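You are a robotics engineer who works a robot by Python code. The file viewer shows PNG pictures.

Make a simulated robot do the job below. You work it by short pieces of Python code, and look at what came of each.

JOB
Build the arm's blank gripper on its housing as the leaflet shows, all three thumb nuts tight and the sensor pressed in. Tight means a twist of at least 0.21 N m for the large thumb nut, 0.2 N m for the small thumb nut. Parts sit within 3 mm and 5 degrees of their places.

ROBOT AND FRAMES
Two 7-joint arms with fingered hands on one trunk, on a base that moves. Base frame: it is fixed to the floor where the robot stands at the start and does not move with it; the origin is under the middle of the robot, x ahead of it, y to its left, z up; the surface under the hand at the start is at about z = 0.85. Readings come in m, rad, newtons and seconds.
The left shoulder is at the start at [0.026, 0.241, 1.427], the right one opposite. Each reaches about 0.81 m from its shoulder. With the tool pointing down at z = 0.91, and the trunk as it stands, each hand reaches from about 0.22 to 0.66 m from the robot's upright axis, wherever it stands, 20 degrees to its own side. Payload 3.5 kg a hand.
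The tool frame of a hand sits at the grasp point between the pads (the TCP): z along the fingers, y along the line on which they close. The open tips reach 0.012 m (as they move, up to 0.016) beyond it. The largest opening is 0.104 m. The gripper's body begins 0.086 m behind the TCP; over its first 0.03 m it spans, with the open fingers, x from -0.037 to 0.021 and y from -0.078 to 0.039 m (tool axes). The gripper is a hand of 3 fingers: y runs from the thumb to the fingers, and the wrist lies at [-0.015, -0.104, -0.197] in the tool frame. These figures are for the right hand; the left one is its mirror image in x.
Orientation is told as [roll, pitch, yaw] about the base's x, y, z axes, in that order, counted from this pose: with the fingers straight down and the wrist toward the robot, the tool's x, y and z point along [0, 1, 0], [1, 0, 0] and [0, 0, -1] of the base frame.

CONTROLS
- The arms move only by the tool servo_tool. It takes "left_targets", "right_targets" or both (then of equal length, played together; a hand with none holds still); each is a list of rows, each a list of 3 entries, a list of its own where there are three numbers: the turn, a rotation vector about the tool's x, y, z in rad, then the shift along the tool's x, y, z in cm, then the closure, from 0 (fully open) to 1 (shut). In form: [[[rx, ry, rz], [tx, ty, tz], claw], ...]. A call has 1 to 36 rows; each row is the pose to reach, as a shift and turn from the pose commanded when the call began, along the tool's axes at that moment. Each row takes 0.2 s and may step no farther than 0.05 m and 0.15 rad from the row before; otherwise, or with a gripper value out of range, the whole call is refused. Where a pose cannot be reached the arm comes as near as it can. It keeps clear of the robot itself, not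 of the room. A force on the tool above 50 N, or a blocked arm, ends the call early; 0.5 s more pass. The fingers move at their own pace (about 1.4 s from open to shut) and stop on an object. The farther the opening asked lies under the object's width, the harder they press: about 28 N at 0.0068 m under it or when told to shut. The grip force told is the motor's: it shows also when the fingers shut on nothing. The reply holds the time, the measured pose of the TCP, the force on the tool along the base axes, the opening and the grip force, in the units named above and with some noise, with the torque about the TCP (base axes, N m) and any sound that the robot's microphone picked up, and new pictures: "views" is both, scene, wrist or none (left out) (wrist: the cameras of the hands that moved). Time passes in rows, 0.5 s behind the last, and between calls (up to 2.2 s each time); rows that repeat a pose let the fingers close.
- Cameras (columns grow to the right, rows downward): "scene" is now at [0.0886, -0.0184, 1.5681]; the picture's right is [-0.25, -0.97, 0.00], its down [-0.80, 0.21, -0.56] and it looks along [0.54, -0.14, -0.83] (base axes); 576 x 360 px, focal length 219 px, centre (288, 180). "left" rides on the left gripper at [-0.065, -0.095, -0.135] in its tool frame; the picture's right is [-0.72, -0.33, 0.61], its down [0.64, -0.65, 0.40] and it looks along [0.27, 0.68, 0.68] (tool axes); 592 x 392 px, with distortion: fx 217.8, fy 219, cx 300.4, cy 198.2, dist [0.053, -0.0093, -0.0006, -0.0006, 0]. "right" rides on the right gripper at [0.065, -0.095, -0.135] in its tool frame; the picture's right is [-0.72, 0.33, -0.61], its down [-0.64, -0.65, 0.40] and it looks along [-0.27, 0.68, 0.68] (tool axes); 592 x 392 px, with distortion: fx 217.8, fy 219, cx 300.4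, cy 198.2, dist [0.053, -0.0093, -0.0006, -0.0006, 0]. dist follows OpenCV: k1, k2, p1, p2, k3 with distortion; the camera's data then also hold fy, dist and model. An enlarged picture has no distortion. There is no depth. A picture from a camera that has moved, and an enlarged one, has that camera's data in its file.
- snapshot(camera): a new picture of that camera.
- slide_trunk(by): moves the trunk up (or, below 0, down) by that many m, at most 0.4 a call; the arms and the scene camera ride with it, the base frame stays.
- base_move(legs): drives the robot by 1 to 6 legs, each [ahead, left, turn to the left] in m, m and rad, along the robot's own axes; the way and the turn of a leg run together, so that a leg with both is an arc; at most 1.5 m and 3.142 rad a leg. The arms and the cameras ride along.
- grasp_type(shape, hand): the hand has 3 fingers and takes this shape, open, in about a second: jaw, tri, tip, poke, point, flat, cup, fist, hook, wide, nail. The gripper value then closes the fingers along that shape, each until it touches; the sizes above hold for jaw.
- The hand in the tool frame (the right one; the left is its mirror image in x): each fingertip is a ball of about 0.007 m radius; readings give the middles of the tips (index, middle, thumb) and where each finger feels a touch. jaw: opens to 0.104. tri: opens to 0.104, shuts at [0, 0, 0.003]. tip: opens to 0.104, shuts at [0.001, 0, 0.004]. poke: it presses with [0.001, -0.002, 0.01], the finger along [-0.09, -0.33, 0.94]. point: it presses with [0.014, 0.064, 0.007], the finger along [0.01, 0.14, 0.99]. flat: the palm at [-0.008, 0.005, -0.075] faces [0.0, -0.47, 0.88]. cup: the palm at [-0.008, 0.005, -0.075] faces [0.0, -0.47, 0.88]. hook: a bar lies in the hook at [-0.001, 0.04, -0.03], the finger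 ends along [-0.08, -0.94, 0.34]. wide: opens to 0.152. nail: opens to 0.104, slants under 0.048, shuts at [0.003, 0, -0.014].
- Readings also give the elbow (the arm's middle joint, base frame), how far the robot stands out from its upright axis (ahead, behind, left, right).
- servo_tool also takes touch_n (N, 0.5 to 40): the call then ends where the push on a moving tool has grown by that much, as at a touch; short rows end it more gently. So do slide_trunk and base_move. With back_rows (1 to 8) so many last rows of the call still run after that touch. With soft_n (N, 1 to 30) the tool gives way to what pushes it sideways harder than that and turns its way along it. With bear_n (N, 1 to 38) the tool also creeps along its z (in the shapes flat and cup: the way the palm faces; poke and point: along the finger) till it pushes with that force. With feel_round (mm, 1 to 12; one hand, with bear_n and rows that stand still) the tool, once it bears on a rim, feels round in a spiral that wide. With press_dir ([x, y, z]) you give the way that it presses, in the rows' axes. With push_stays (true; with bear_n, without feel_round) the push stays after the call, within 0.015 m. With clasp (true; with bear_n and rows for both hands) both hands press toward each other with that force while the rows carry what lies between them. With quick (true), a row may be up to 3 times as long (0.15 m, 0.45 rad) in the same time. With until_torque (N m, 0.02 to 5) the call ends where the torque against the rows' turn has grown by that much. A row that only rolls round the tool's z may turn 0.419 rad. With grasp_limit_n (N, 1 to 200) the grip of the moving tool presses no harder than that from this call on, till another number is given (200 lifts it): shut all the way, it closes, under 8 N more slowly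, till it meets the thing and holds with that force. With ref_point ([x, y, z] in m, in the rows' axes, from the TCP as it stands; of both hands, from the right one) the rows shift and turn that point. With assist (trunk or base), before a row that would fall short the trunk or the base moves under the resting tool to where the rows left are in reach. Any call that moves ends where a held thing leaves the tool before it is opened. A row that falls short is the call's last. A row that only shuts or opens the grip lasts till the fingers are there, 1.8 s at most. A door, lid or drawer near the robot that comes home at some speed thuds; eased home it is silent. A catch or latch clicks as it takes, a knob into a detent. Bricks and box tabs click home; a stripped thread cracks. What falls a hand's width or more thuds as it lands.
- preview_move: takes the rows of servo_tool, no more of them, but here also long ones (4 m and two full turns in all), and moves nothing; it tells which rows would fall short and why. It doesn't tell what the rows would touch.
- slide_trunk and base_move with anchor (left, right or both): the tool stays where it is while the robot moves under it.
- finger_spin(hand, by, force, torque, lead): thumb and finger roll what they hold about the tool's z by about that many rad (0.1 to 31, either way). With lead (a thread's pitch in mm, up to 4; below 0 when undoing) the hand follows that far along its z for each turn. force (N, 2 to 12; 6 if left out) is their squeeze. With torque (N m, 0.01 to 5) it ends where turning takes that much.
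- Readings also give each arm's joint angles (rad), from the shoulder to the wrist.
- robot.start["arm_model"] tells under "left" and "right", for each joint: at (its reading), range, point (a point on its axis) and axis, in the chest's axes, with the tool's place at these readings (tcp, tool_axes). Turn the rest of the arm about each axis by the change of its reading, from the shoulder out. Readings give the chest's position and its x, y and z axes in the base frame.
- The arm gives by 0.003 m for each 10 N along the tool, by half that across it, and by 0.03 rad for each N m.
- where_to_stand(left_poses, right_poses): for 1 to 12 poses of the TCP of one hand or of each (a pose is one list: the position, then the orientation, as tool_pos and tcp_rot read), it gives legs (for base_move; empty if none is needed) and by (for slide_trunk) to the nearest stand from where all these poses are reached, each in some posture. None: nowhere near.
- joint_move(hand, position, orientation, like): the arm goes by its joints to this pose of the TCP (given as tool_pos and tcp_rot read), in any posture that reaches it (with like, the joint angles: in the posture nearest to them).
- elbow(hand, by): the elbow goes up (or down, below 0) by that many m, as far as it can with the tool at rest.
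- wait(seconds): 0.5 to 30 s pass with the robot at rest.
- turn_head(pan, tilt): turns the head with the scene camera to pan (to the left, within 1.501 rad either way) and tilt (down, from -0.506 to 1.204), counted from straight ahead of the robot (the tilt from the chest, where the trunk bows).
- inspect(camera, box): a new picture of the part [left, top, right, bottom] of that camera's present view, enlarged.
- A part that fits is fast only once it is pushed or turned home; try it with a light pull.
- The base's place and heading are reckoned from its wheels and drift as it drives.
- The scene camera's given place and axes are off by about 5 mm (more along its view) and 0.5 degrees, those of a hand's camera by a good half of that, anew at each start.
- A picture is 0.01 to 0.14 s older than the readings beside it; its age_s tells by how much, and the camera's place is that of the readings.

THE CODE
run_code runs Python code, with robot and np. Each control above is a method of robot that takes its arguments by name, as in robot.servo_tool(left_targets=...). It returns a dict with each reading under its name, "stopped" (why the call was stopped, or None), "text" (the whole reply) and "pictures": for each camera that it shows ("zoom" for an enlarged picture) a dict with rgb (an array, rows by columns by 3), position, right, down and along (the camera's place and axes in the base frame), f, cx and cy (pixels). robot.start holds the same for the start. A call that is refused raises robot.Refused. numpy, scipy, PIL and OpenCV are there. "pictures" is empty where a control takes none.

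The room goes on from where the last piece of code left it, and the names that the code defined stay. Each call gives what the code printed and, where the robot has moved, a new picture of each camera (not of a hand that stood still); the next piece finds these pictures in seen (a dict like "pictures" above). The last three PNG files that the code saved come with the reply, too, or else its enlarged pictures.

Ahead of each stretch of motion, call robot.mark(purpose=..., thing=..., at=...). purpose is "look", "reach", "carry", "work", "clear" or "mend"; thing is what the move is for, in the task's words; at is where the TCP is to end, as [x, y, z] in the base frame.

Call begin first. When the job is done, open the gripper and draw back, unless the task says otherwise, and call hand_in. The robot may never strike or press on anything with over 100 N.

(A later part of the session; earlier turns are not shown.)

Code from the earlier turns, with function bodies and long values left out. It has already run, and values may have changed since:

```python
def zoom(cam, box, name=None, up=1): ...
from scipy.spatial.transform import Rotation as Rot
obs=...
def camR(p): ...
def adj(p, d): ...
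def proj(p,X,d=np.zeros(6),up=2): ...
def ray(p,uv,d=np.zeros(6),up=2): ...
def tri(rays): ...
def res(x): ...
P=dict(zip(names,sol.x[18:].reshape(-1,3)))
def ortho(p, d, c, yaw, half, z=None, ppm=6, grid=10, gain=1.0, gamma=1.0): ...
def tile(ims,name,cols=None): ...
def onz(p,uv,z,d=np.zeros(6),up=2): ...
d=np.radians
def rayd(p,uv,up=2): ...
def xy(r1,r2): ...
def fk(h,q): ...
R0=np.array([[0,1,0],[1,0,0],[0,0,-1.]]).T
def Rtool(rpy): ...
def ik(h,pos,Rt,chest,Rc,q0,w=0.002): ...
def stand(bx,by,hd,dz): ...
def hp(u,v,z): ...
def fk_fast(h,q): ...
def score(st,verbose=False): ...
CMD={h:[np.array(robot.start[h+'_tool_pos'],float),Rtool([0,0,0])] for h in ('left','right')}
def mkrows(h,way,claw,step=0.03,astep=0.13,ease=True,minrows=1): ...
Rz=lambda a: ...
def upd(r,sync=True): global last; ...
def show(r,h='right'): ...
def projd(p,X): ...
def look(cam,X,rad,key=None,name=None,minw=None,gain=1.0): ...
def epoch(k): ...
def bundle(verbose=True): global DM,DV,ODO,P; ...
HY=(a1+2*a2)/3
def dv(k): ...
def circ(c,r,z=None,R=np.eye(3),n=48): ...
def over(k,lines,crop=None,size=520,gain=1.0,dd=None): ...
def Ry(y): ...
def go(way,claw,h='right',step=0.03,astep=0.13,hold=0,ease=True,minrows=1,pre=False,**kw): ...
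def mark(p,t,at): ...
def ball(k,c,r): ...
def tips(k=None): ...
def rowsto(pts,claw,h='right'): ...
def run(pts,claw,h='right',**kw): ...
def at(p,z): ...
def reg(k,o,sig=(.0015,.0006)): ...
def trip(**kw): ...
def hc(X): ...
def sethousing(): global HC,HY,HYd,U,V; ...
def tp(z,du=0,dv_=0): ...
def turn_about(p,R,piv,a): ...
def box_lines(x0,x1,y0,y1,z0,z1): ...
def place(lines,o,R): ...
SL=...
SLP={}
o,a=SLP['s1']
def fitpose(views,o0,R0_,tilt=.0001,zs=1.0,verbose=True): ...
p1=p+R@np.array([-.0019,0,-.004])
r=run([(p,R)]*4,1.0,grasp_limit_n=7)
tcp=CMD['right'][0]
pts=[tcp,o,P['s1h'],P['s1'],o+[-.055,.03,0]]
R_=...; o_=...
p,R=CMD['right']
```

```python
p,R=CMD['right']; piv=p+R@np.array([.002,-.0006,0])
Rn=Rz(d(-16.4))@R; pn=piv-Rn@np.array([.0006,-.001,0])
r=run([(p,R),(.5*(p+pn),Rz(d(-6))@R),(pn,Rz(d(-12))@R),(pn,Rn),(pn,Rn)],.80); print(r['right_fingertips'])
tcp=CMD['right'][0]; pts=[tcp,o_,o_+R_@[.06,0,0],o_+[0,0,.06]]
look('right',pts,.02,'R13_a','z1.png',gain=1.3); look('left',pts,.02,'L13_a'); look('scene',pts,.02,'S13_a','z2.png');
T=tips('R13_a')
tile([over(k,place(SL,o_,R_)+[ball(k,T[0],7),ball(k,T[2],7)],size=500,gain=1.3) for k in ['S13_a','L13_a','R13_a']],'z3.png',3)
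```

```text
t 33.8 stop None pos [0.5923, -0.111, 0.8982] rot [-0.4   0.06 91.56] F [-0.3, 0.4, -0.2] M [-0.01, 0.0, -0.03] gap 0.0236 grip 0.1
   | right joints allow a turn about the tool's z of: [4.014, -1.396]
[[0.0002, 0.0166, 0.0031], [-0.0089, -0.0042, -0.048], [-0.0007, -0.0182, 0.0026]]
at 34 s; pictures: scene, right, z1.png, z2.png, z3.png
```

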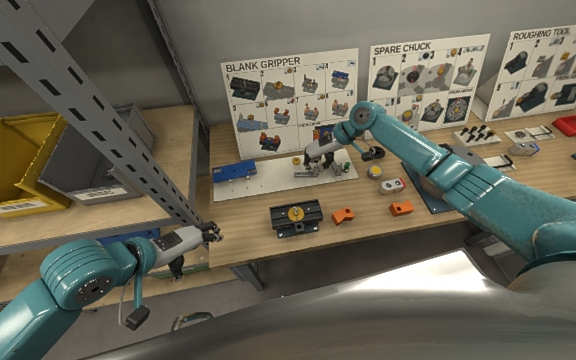

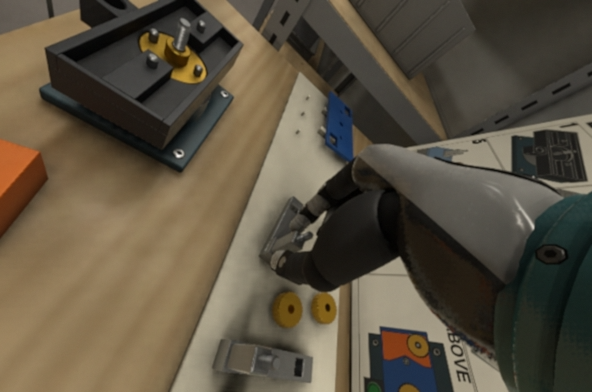

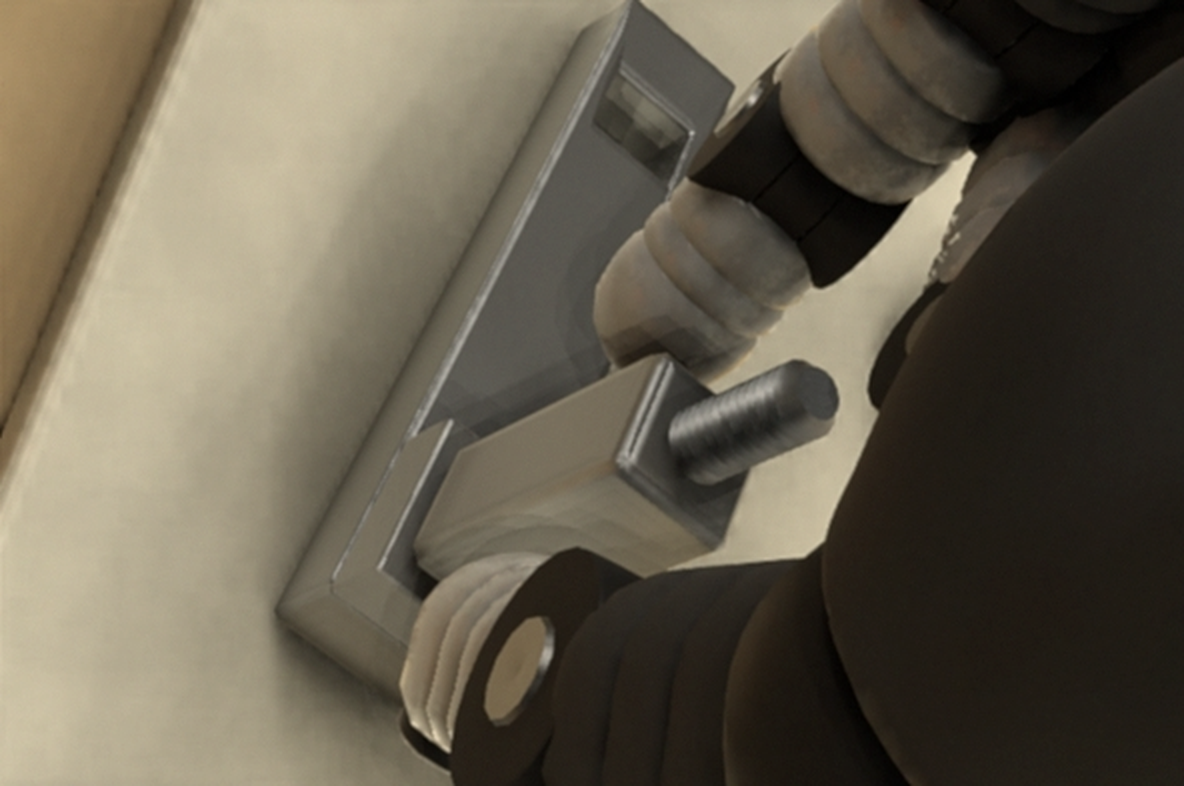

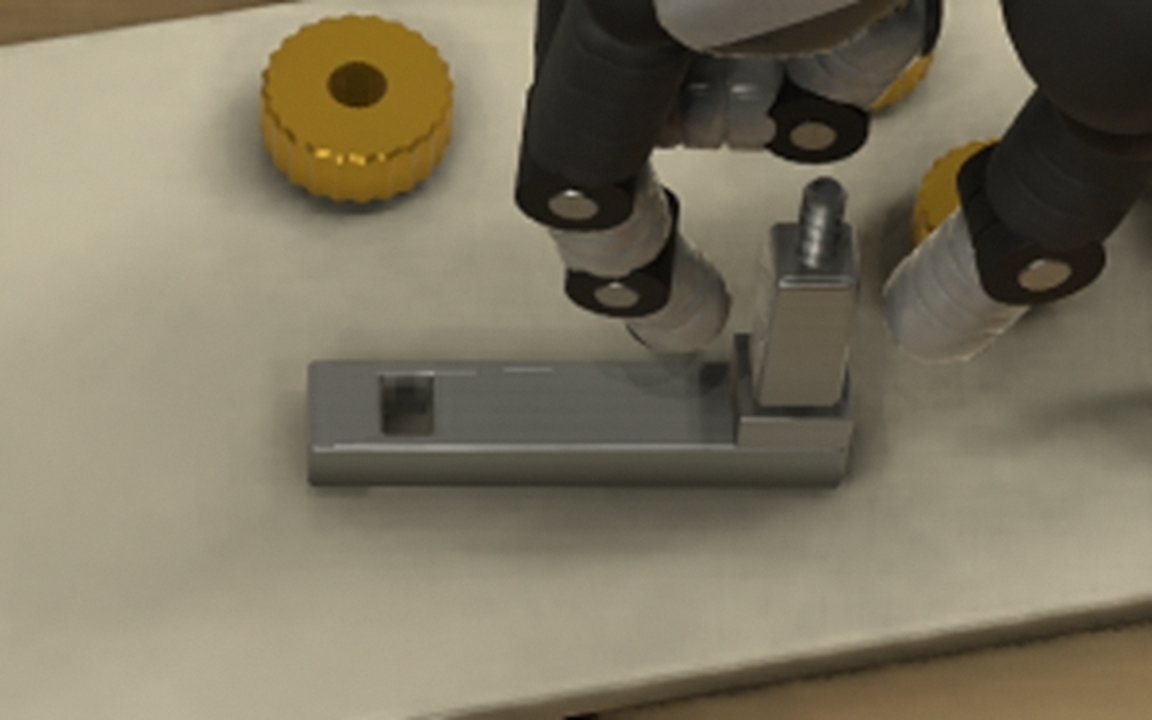

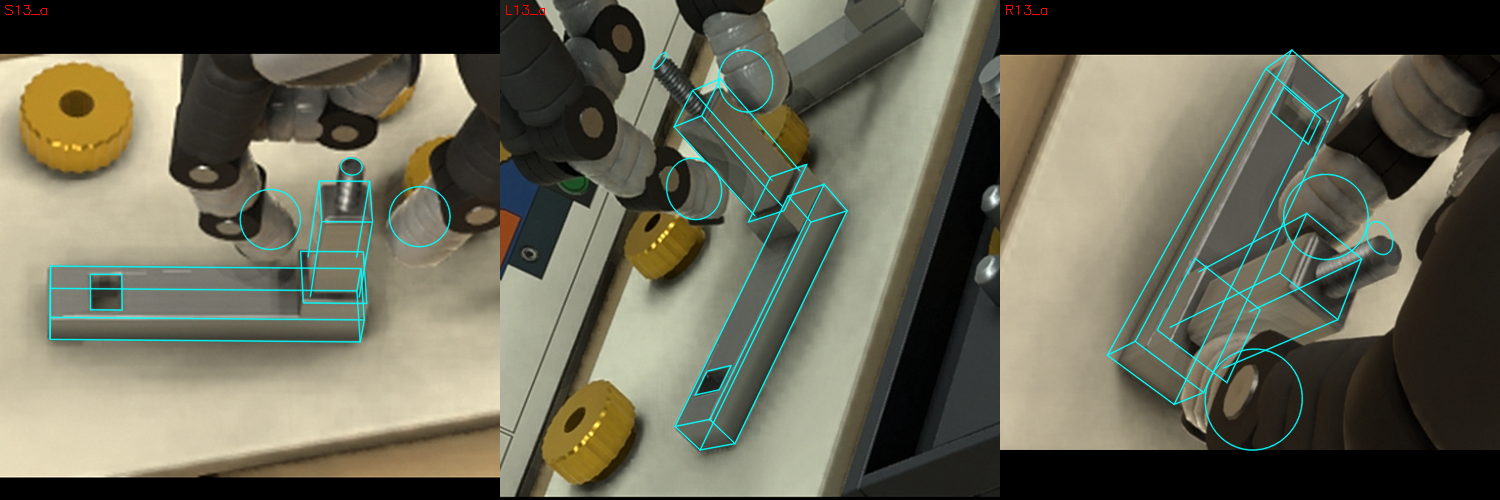

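```python
p,R=CMD['right']
r=run([(p,R)]*3,1.0,grasp_limit_n=6); print(r['right_fingertips'])
look('scene',pts,.02,'S14_a','z1.png')
ft=np.array(r['right_fingertips'])
if abs(ft[0,0]-ft[2,0])<.004 and r['right_finger_gap']>.007:
    mark('carry','first slider into the near channel',hp(-16,-54,.939))
    p,R=CMD['right']
    r=run([(p+[0,0,z],R) for z in (.004,.011,.02)],1.0); print(r['right_fingertips'])
    pts2=[x+[0,0,.02] for x in pts]
    look('left',pts2,.02,'L15_a','z3.png'); look('scene',pts2,.02,'S15_a','z2.png'); look('right',pts2,.02,'R15_a')
```

```text
t 35.6 stop None pos [0.5925, -0.1111, 0.8981] rot [-0.4  -0.06 91.62] F [0.1, 0.0, 0.0] M [0.02, -0.02, 0.0] gap 0.0114 grip 6.3
   | right_touch: [[0.001, 0.0058, 0.0025], -, [0.0006, -0.0058, 0.0017]]
   | right joints allow a turn about the tool's z of: [4.014, -1.396]
[[0.0009, 0.0106, 0.003], [-0.0083, -0.0037, -0.0518], [-0.0003, -0.0124, 0.0016]]
t 36.7 stop None pos [0.5912, -0.111, 0.9153] rot [-0.4   0.06 91.62] F [-0.5, 0.1, -1.4] M [-0.03, 0.01, -0.05] gap 0.0108 grip 6.3
   | right_touch: [[0.0009, 0.0062, 0.0032], -, [-0.0004, -0.0054, 0.0025]]
   | right joints allow a turn about the tool's z of: [3.142, -2.094]
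[[0.0007, 0.0114, 0.0041], [-0.008, -0.0026, -0.0585], [-0.0002, -0.0118, 0.003]]
at 37 s; pictures: scene, right, z1.png, z3.png, z2.png
```

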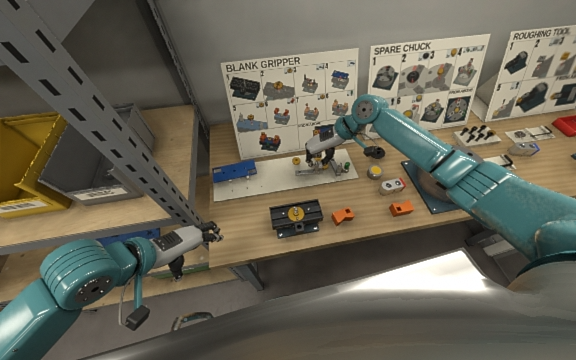

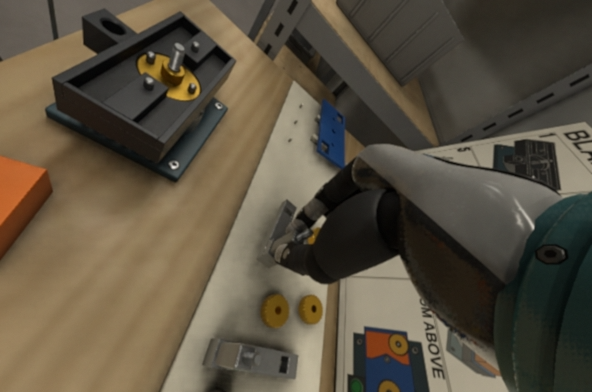

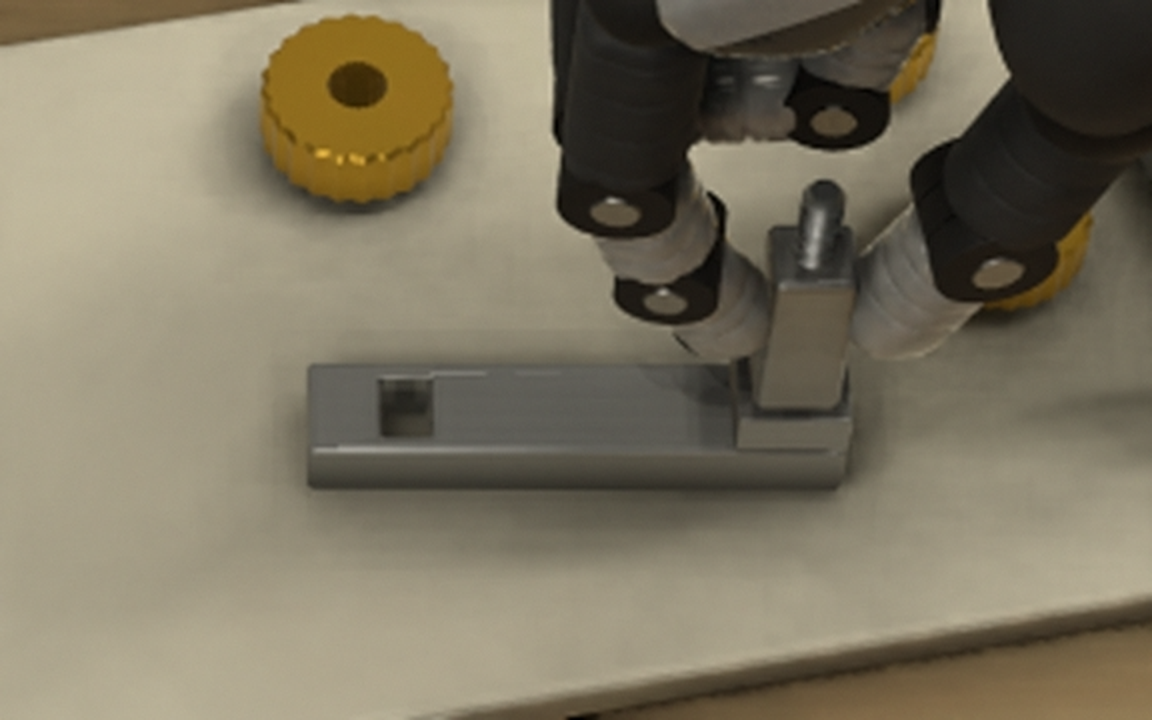

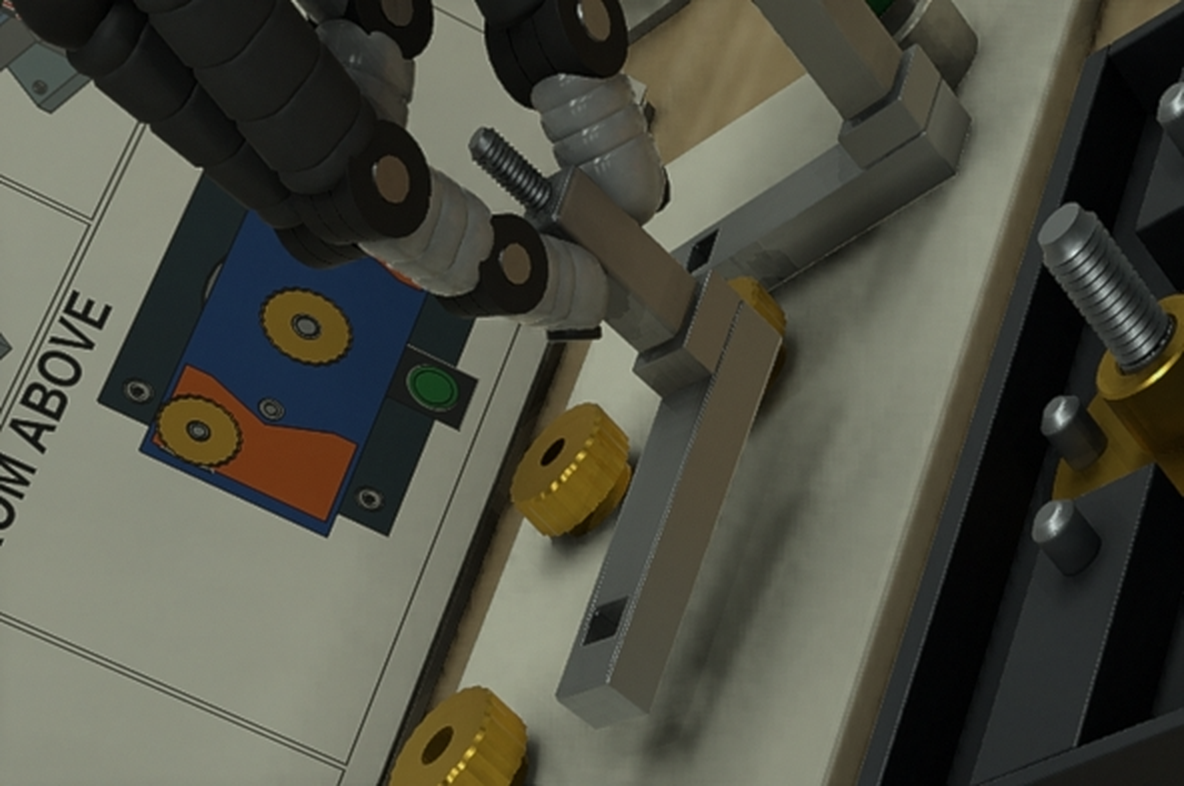

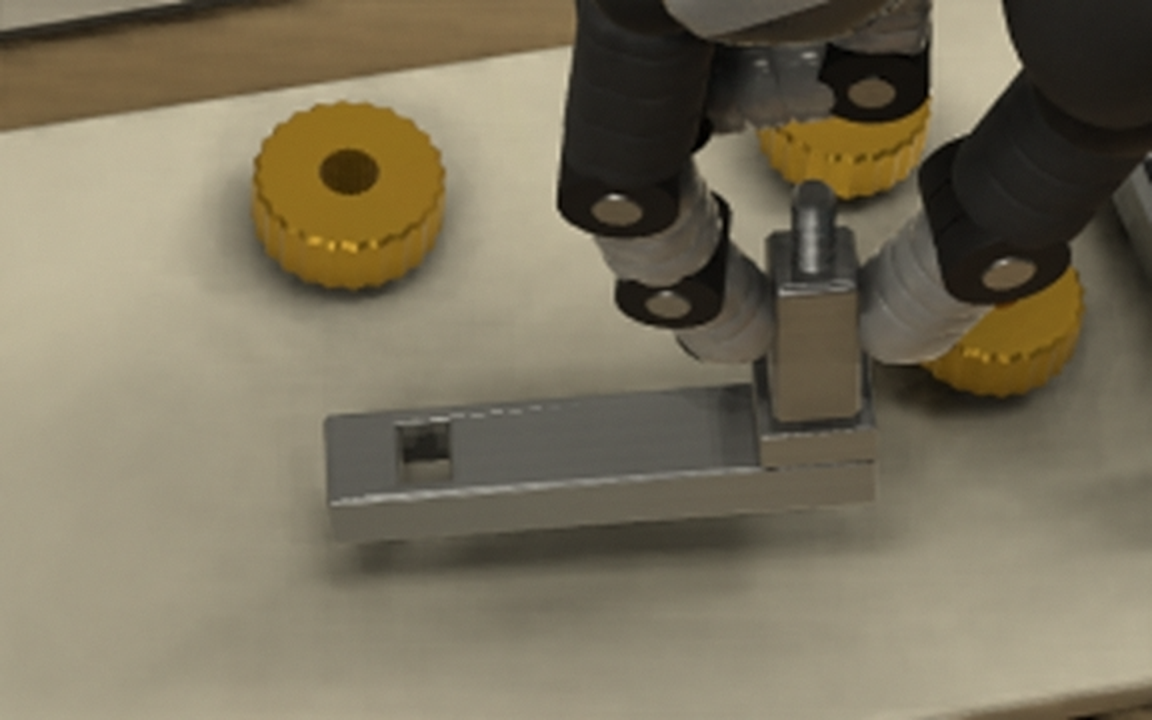

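```python
reg('L15_a',dict(stud=(1062,226),pinL=(1050,516),nutA=(553,452),nutL=(438,744)))
o_,R_=fitpose({'S15_a':[((0,0,60.3),(815,192)),((57.8,-5.2,9.5),(396,425)),((50.2,-5.2,9.5),(450,422)),((57.8,5.2,9.5),(400,481)),((50.2,5.2,9.5),(453,478)),((67.4,-7.5,9.5),(325,415)),((67.4,7.5,9.5),(328,503)),((67.4,7.5,0),(333,543)),((-7.6,7.5,0),(874,503))],
 'L15_a':[((0,0,60.3),(483,140)),((-7.6,7.5,0),(782,341)),((67.4,-7.5,9.5),(556,695)),((67.4,7.5,9.5),(613,682)),((67.4,7.5,0),(648,716)),((54,0,9.5),(606,621)),((7.5,-7.5,16.5),(634,367)),((-7.5,7.5,16.5),(712,266))]},o_+[0,0,.017],R_,tilt=1)
print(o_,np.degrees(Rot.from_matrix(R_).as_euler('xyz')))
p,R=CMD['right']; IH=(R.T@(o_-p),R.T@R_); print(IH)
def tool_for(o,Rp,IH_=None):
    t,Rr=IH_ or IH; R=Rp@Rr.T; return (np.array(o)-R@t,R)
def part_now(IH_=None):
    t,Rr=IH_ or IH; p,R=CMD['right']; return p+R@t,R@Rr
def eul(R): return np.round(np.degrees(Rot.from_matrix(R).as_euler('xyz')),2)
Rs=Rz(HY+np.pi/2)@Rot.from_euler('y',d(1.0)).as_matrix()
print(tool_for(hp(-16,-54.2,.914),Rs)[0],eul(tool_for(hp(-16,-54.2,.914),Rs)[1]@R0.T))
```

```text
L15_a e [ 0.0011  0.0004  0.     -0.0001 -0.      0.0001] res [  3.4   1.8   1.1 160.7]
shift mm [-0.4988 -3.6977  1.052 ] rot deg [-5.4064  0.9789  1.9521] res [1.3 0.9 1.9 3.6 2.4 2.2 2.6 2.9 1.5 5.5 1.9 2.6 6.  1.4 0.4 5.3 8.4]
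[ 0.5895 -0.1149  0.8769] [ 0.6384  5.8925 93.479 ]
(array([ 0.0021, -0.0038,  0.0384]), array([[ 0.033 ,  0.9993, -0.0148],
       [ 0.9943, -0.0314,  0.102 ],
       [ 0.1014, -0.018 , -0.9947]]))
[ 0.4309 -0.107   0.9526] [ -0.88  -4.85 101.71]
at 37 s; pictures: none, as the robot has not moved
```

```python
X,e=trip(S15_a=(349,171),L15_a=(438,744)); print('nutL now',X,e,X-P['nutL']); NUTL=X
for k in list(obs): pass
pH,RH=tool_for(hp(-16,-54.2,.914),Rs); p,R=CMD['right']
r=go([(p+[-.01,0,.04],R),(at(.5*(p+pH),.978),RH),(at(pH,.976)+[.008,.002,0],RH),(at(pH,.966),RH),(pH,RH)],1.0,pre=True,step=.022,hold=1); print(r['right_fingertips'])
print(hc(part_now()[0]),eul(Rz(-HY)@part_now()[1]))
HP=[hp(-16,-62,.974),hp(-16,-62,.91),hp(0,38,.91),hp(-30,0,.905),hp(28,-69,.908)]
look('right',[hp(-16,-62,.97),hp(-28,-69,.908),hp(-16,20,.91),hp(-45,0,.905)],.008,'R16_a','z1.png',gain=1.4); look('left',HP,.008,'L16_a','z2.png',gain=1.4); look('scene',HP,.008,'S16_a','z3.png',gain=1.3);
```

```text
nutL now [ 0.6425 -0.0489  0.8724] [1.2, 0.9] [0.0107 0.0281 0.0003]
t 39.4 stop None pos [0.431, -0.106, 0.9551] rot [ -0.69  -5.44 101.64] F [0.5, 0.0, -1.8] M [-0.03, 0.0, 0.04] gap 0.0108 grip 6.2
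   | right_touch: [[0.0014, 0.0065, 0.0037], -, [0.0001, -0.0048, 0.0021]]
   | right joints allow a turn about the tool's z of: [2.269, -3.84]
[[0.0007, 0.0114, 0.0041], [-0.008, -0.0026, -0.0585], [-0.0002, -0.0106, 0.0032]]
[-15.79 -52.81 916.47] [ 0.17  0.4  89.95]
at 39 s; pictures: scene, right, z1.png, z2.png, z3.png
```

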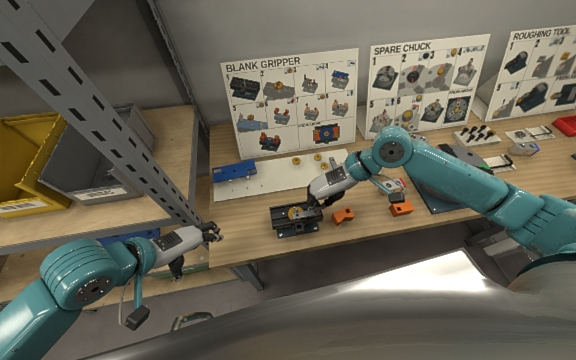

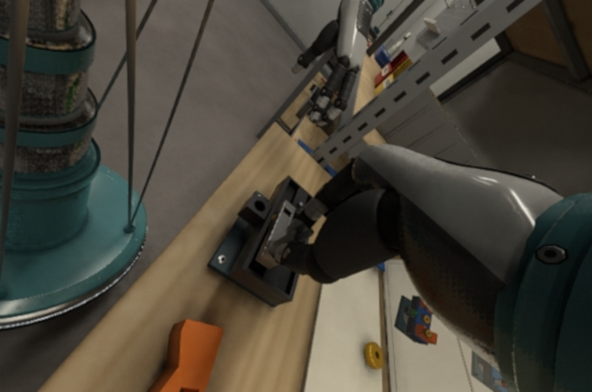

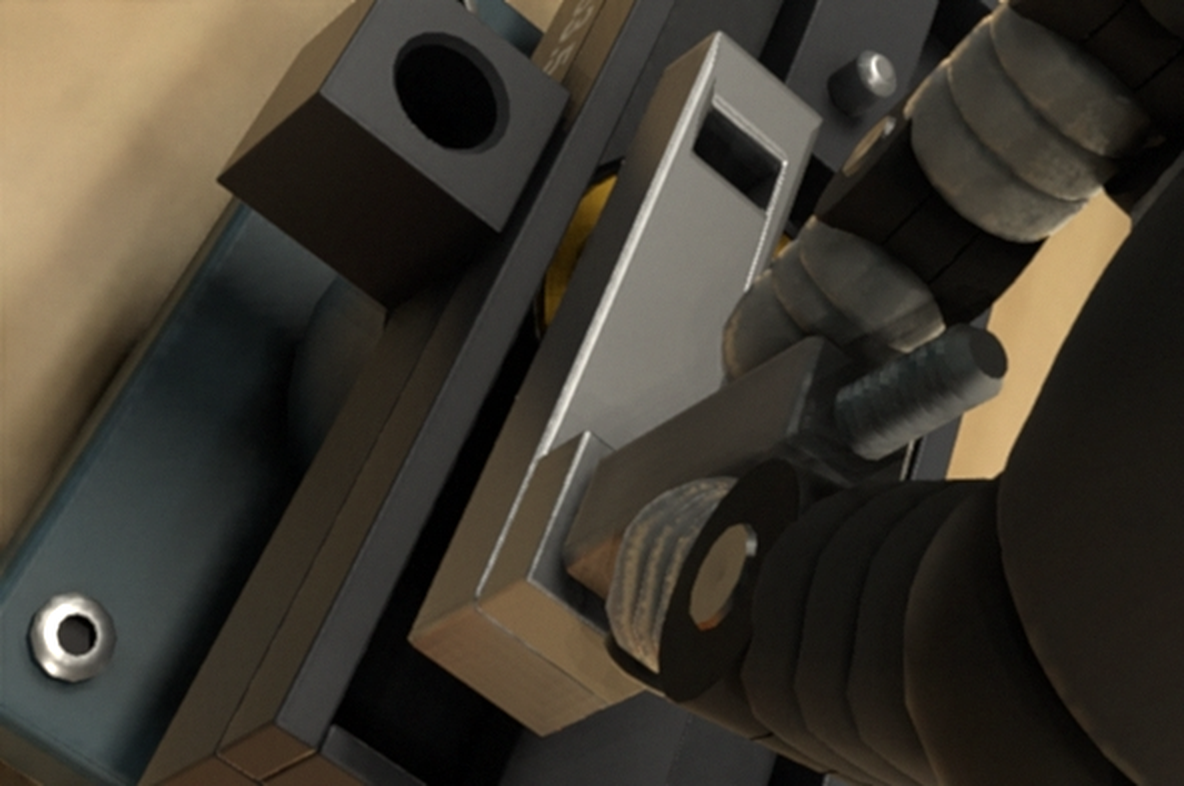

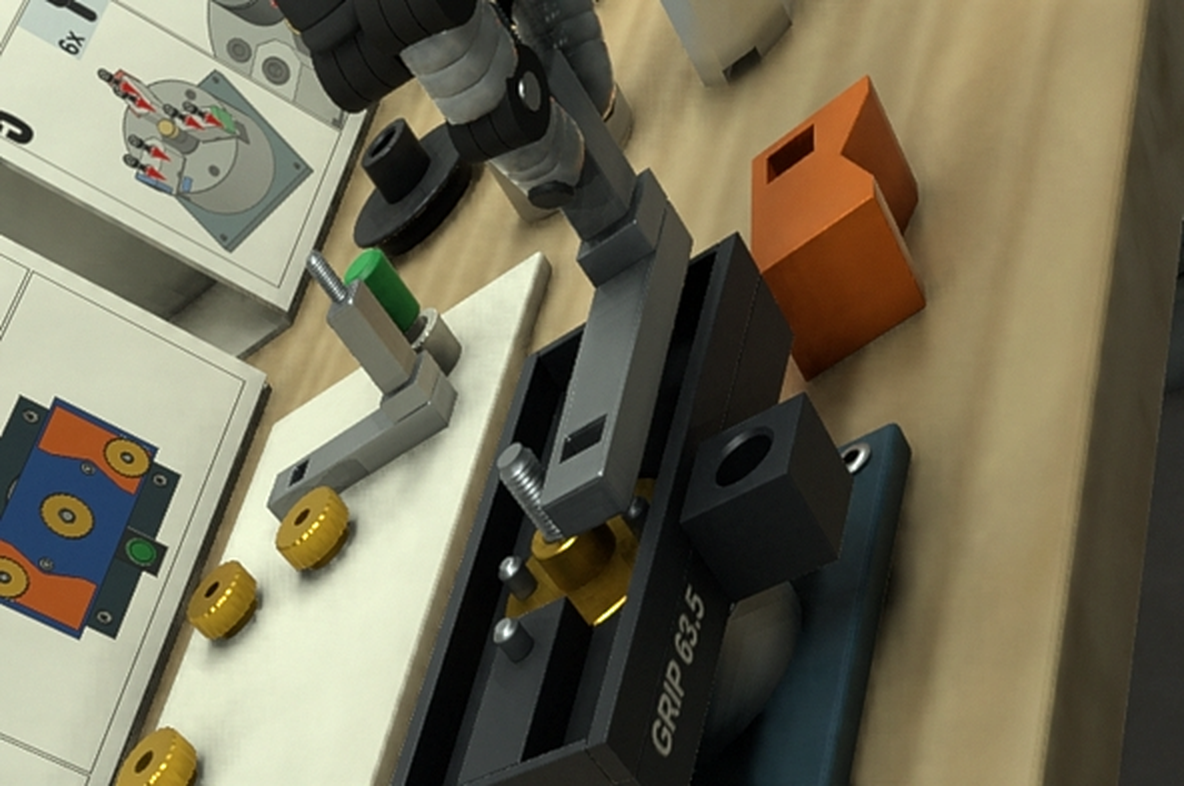

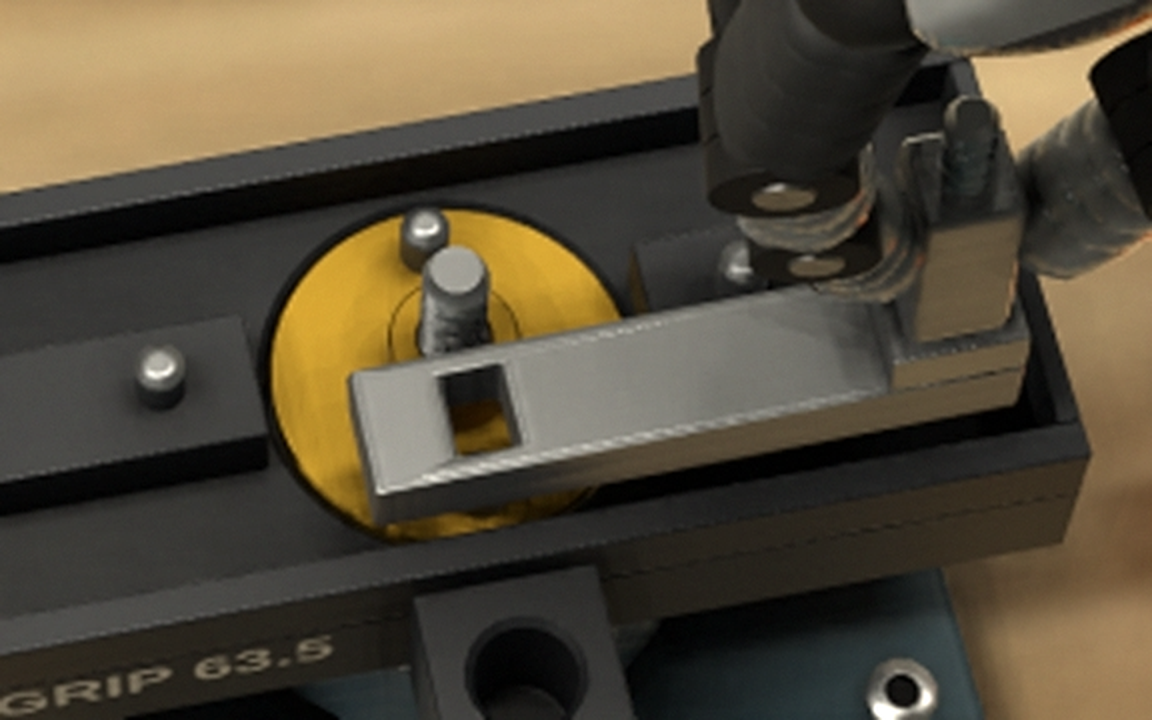

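```python
reg('S16_a',dict(stud=(457,270),pinL=(159,367),NR=(1090,455),sock=(526,675),scrR=(902,688)))
reg('L16_a',dict(stud=(511,457),pinL=(504,631),NR=(737,232),NL=(605,744),sock=(743,456),s2=(314,257),nutA=(212,588),nutB=(303,517)))
reg('R16_a',dict(sock=(452,92),pinL=(879,73),scrR=(77,635),NR=(275,724)),sig=(.002,.0015))
vw={'S16_a':[((0,0,60.3),(970,110)),((57.8,-5.2,9.5),(438,376)),((50.2,-5.2,9.5),(501,364)),((57.8,5.2,9.5),(455,458)),((50.2,5.2,9.5),(521,445)),((67.4,-7.5,9.5),(349,374)),((67.4,7.5,9.5),(377,497)),((67.4,7.5,0),(378,528)),((-7.6,7.5,0),(1018,403))],
'L16_a':[((-7.6,7.5,0),(692,243)),((67.4,-7.5,9.5),(540,503)),((67.4,7.5,9.5),(604,476)),((67.4,7.5,0),(628,507)),((67.4,-7.5,0),(565,538)),((54,0,9.5),(584,438)),((7.5,-7.5,16.5),(577,259)),((-7.5,7.5,16.5),(647,167))],
'R16_a':[((-7.6,7.5,0),(409,638)),((-7.6,-7.5,0),(541,735)),((67.4,7.5,9.5),(720,31)),((67.4,-7.5,9.5),(822,120)),((67.4,7.5,0),(667,68)),((0,0,60.3),(988,355)),((7.5,7.5,16.5),(587,431)),((-7.5,7.5,16.5),(529,578))]}
o_,R_=fitpose(vw,*part_now(),tilt=1)
print(hc(o_),hc(o_+R_@[.054,0,0]),eul(Rz(-HY)@R_))
tile([over(k,place(SL,o_,R_),size=500,gain=1.4) for k in vw],'z3.png',3)
```

```text
S16_a e [-0.0002  0.      0.0002  0.     -0.0001 -0.0001] res [0.8 0.5 1.1 0.3 4.3]
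L16_a e [-0.0003 -0.0004 -0.0003  0.0001 -0.0007  0.0001] res [1.5 2.8 2.  1.8 2.5 0.9 0.9 0.9]
R16_a e [ 0.0001 -0.0006 -0.0003 -0.0005 -0.0018  0.0003] res [1.5 1.1 1.1 0.8]
shift mm [-0.463  -0.7944 -0.7631] rot deg [-1.7422  0.5267 -0.0635] res [3.5 1.3 0.8 1.  0.9 1.5 3.7 0.7 2.6 3.6 2.1 4.8 2.5 3.9 0.9 1.7 4.3 1.4 3.2 1.7 2.6 2.5 4.4 3.4 5.1]
[-16.43 -53.47 915.71] [-16.34   0.5  913.85] [ 1.09  1.98 89.91]
at 39 s; pictures: z3.png
```

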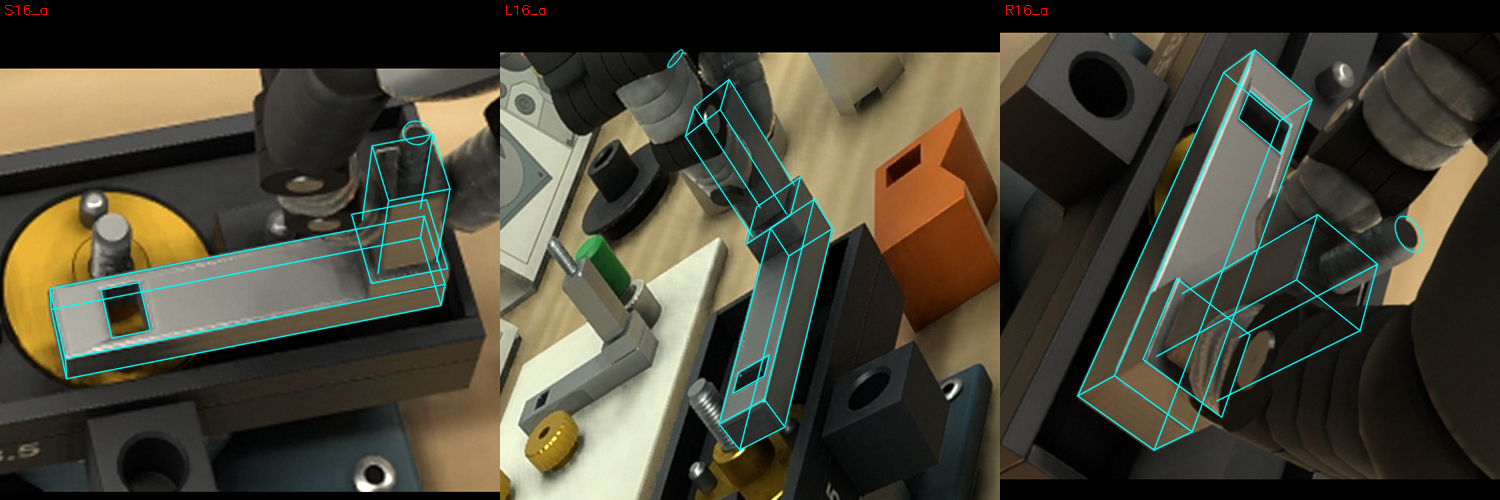

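```python
p,R=CMD['right']; IH=(R.T@(o_-p),R.T@R_)
Rs=Rz(HY+np.pi/2)@Rot.from_euler('y',d(0.8)).as_matrix()
r=run([tool_for(hp(-16.15,-54.2,z),Rs) for z in (.9135,.9115,.910,.9088,.9076,.9064)],1.0,touch_n=2.0); print(r['right_fingertips'])
print(hc(part_now()[0]),eul(Rz(-HY)@part_now()[1]))
def looks(tag,pts=None,rpts=None,gain=1.4,rad=.008):
    look('right',rpts if rpts is not None else pts,rad,'R%s_a'%tag,'z1.png',gain=gain); look('left',pts,rad,'L%s_a'%tag,'z2.png',gain=gain); look('scene',pts,rad,'S%s_a'%tag,'z3.png',gain=gain)
HP=[hp(-16,-62,.965),hp(-16,-62,.91),hp(0,38,.91),hp(-30,0,.905),hp(28,-69,.908)]; RPp=[hp(-16,-62,.96),hp(-28,-69,.908),hp(-16,20,.91),hp(-45,0,.905)]
looks(17,HP,RPp)
```

```text
t 40.8 stop None pos [0.4309, -0.1075, 0.9459] rot [ -1.83  -6.13 101.81] F [-0.5, 0.9, -0.9] M [-0.03, 0.02, 0.01] gap 0.0108 grip 5.8
   | right_touch: [[0.0006, 0.0075, 0.0026], -, [0.0, -0.0046, 0.0029]]
   | right joints allow a turn about the tool's z of: [2.269, -3.84]
[[0.0007, 0.0114, 0.0041], [-0.008, -0.0026, -0.0585], [-0.0002, -0.0106, 0.0032]]
[-16.07 -54.46 906.46] [-0.07  1.32 89.93]
at 41 s; pictures: scene, right, z1.png, z2.png, z3.png
```

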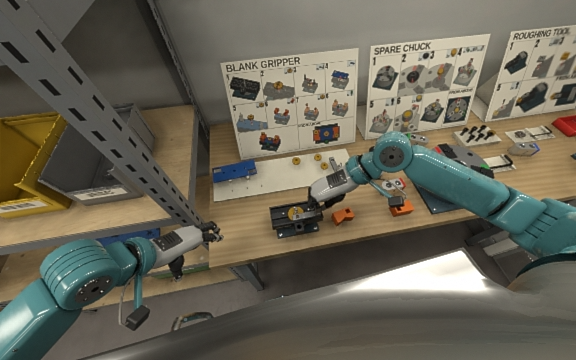

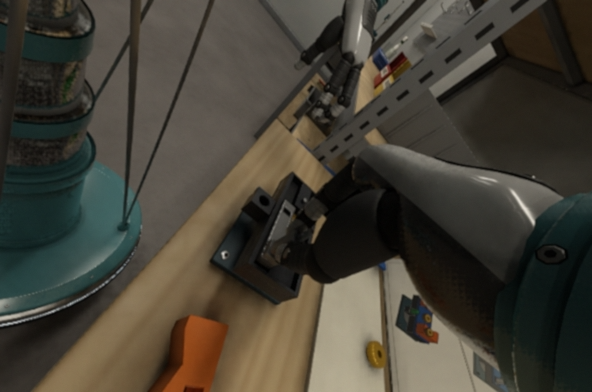

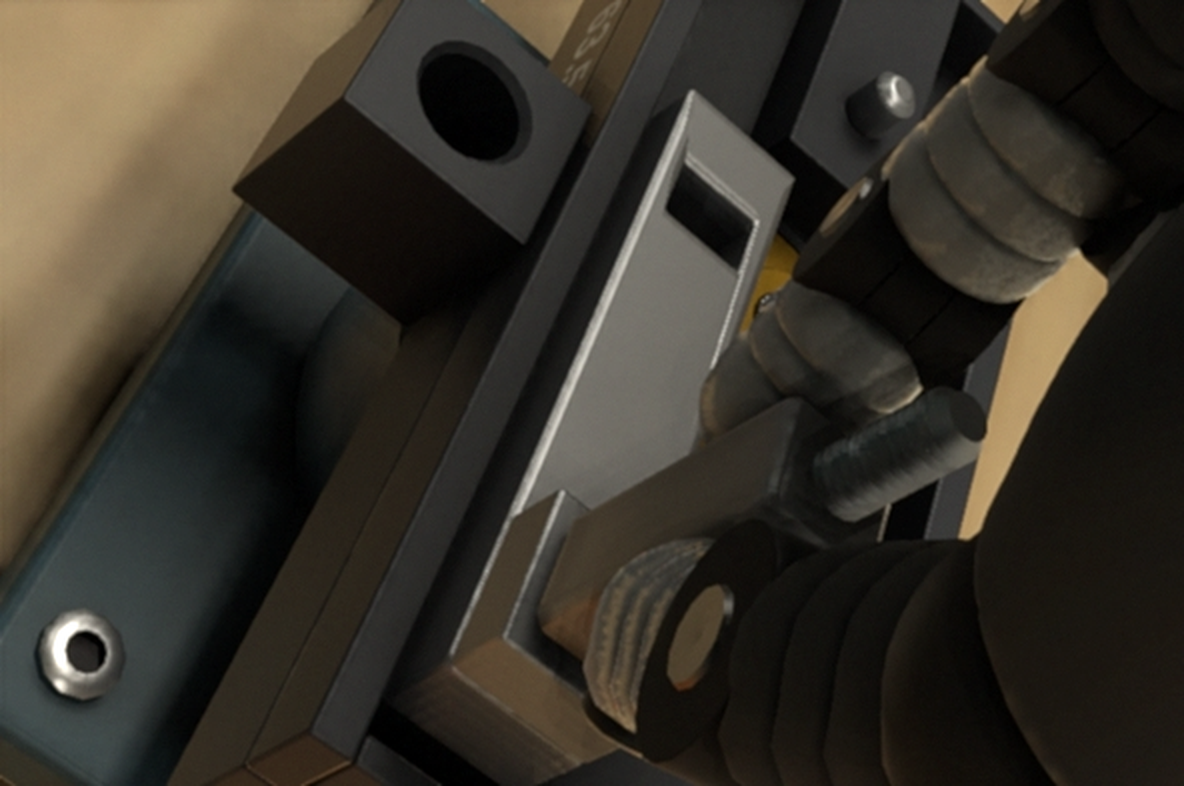

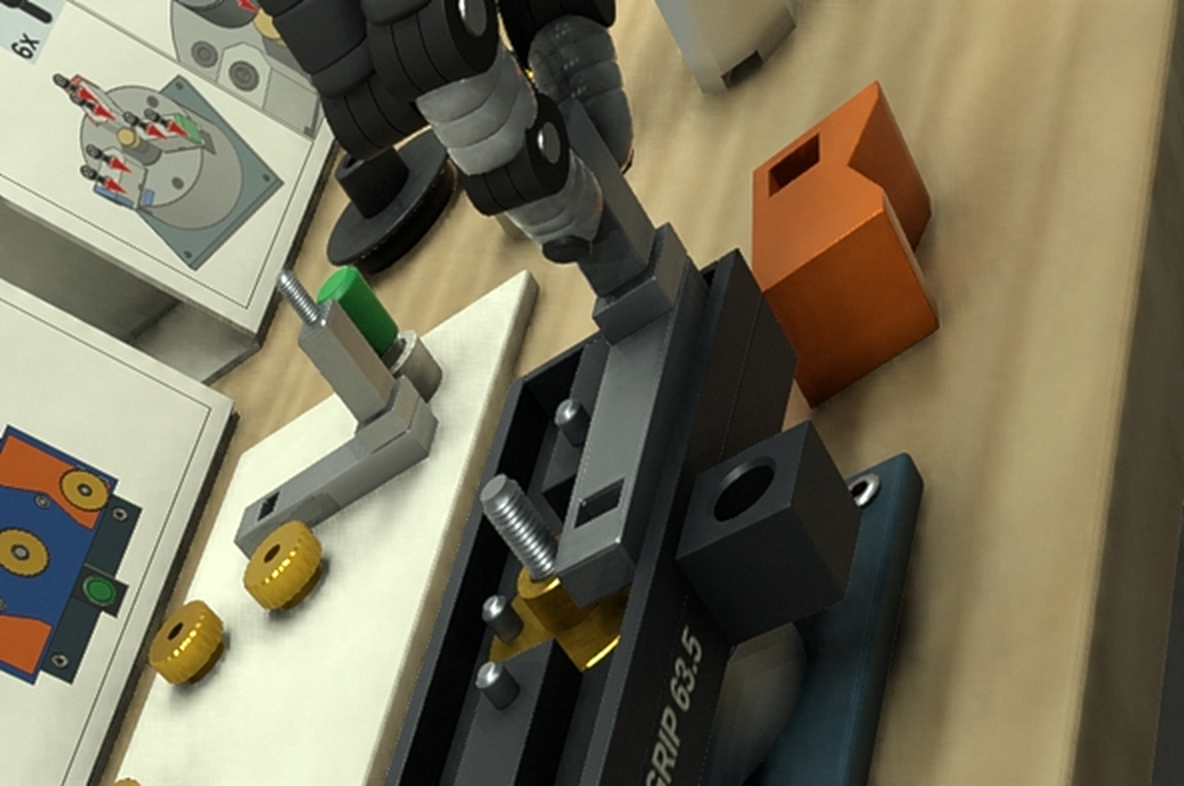

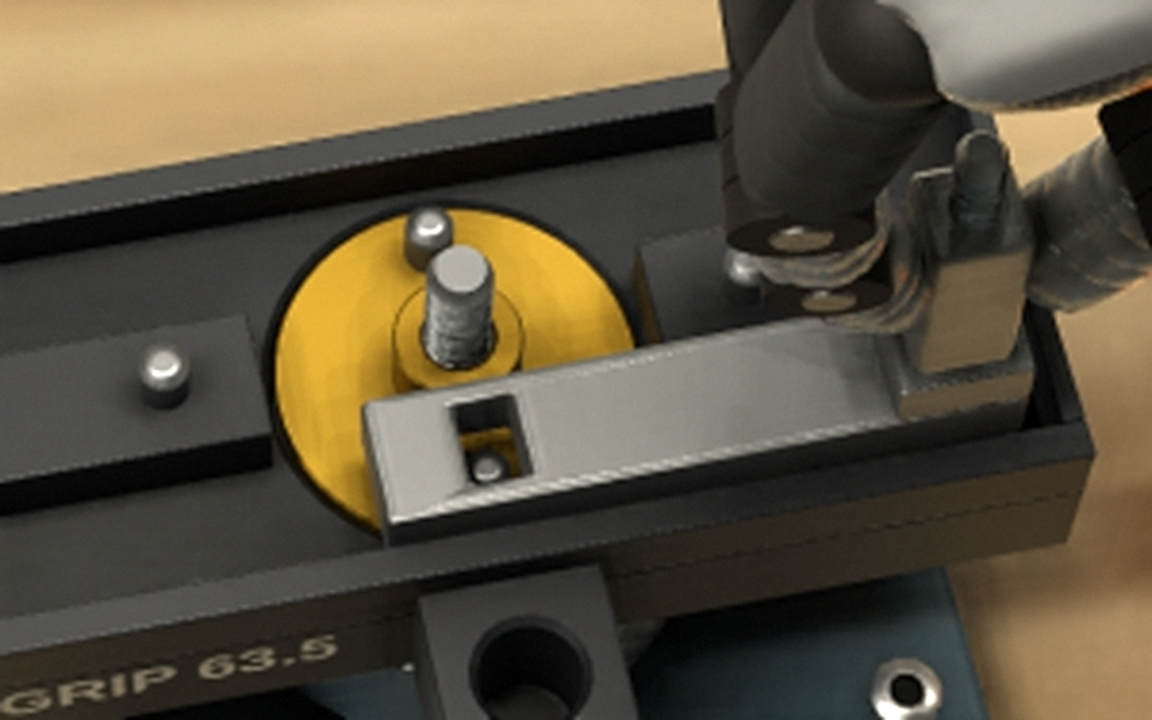

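```python
o_,R_=part_now()
r=run([tool_for(hp(-16.1,-54.2,z),R_) for z in (.9048,.903,.9015,.9003,.8992,.8982,.8972,.8964)],1.0,touch_n=3.0); print(r['right_fingertips'])
print(hc(part_now()[0]),eul(Rz(-HY)@part_now()[1]))
looks(18,HP,RPp)
```

```text
t 43.0 stop stopped in row 8 (right hand): the force on the tool changed by as much as was asked; the commanded pose now lies on the row's line, as far along as the tool got pos [0.4314, -0.1084, 0.9381] rot [ -1.83  -6.13 101.81] F [-0.4, -0.4, -0.3] M [0.0, 0.01, -0.02] gap 0.0109 grip 6.1
   | right_touch: [[0.0016, 0.0074, 0.0027], -, [0.0009, -0.0051, 0.0034]]
   | right joints allow a turn about the tool's z of: [2.094, -3.84]
   | stopped in row 8 (right hand): the force on the tool changed by as much as was asked; the commanded pose now lies on the row's line, as far along as the tool got
[[0.0007, 0.0114, 0.0041], [-0.008, -0.0026, -0.0585], [-0.0002, -0.0106, 0.0032]]
[-15.8  -55.45 898.66] [-0.07  1.32 89.93]
at 43 s; pictures: scene, right, z1.png, z2.png, z3.png
```

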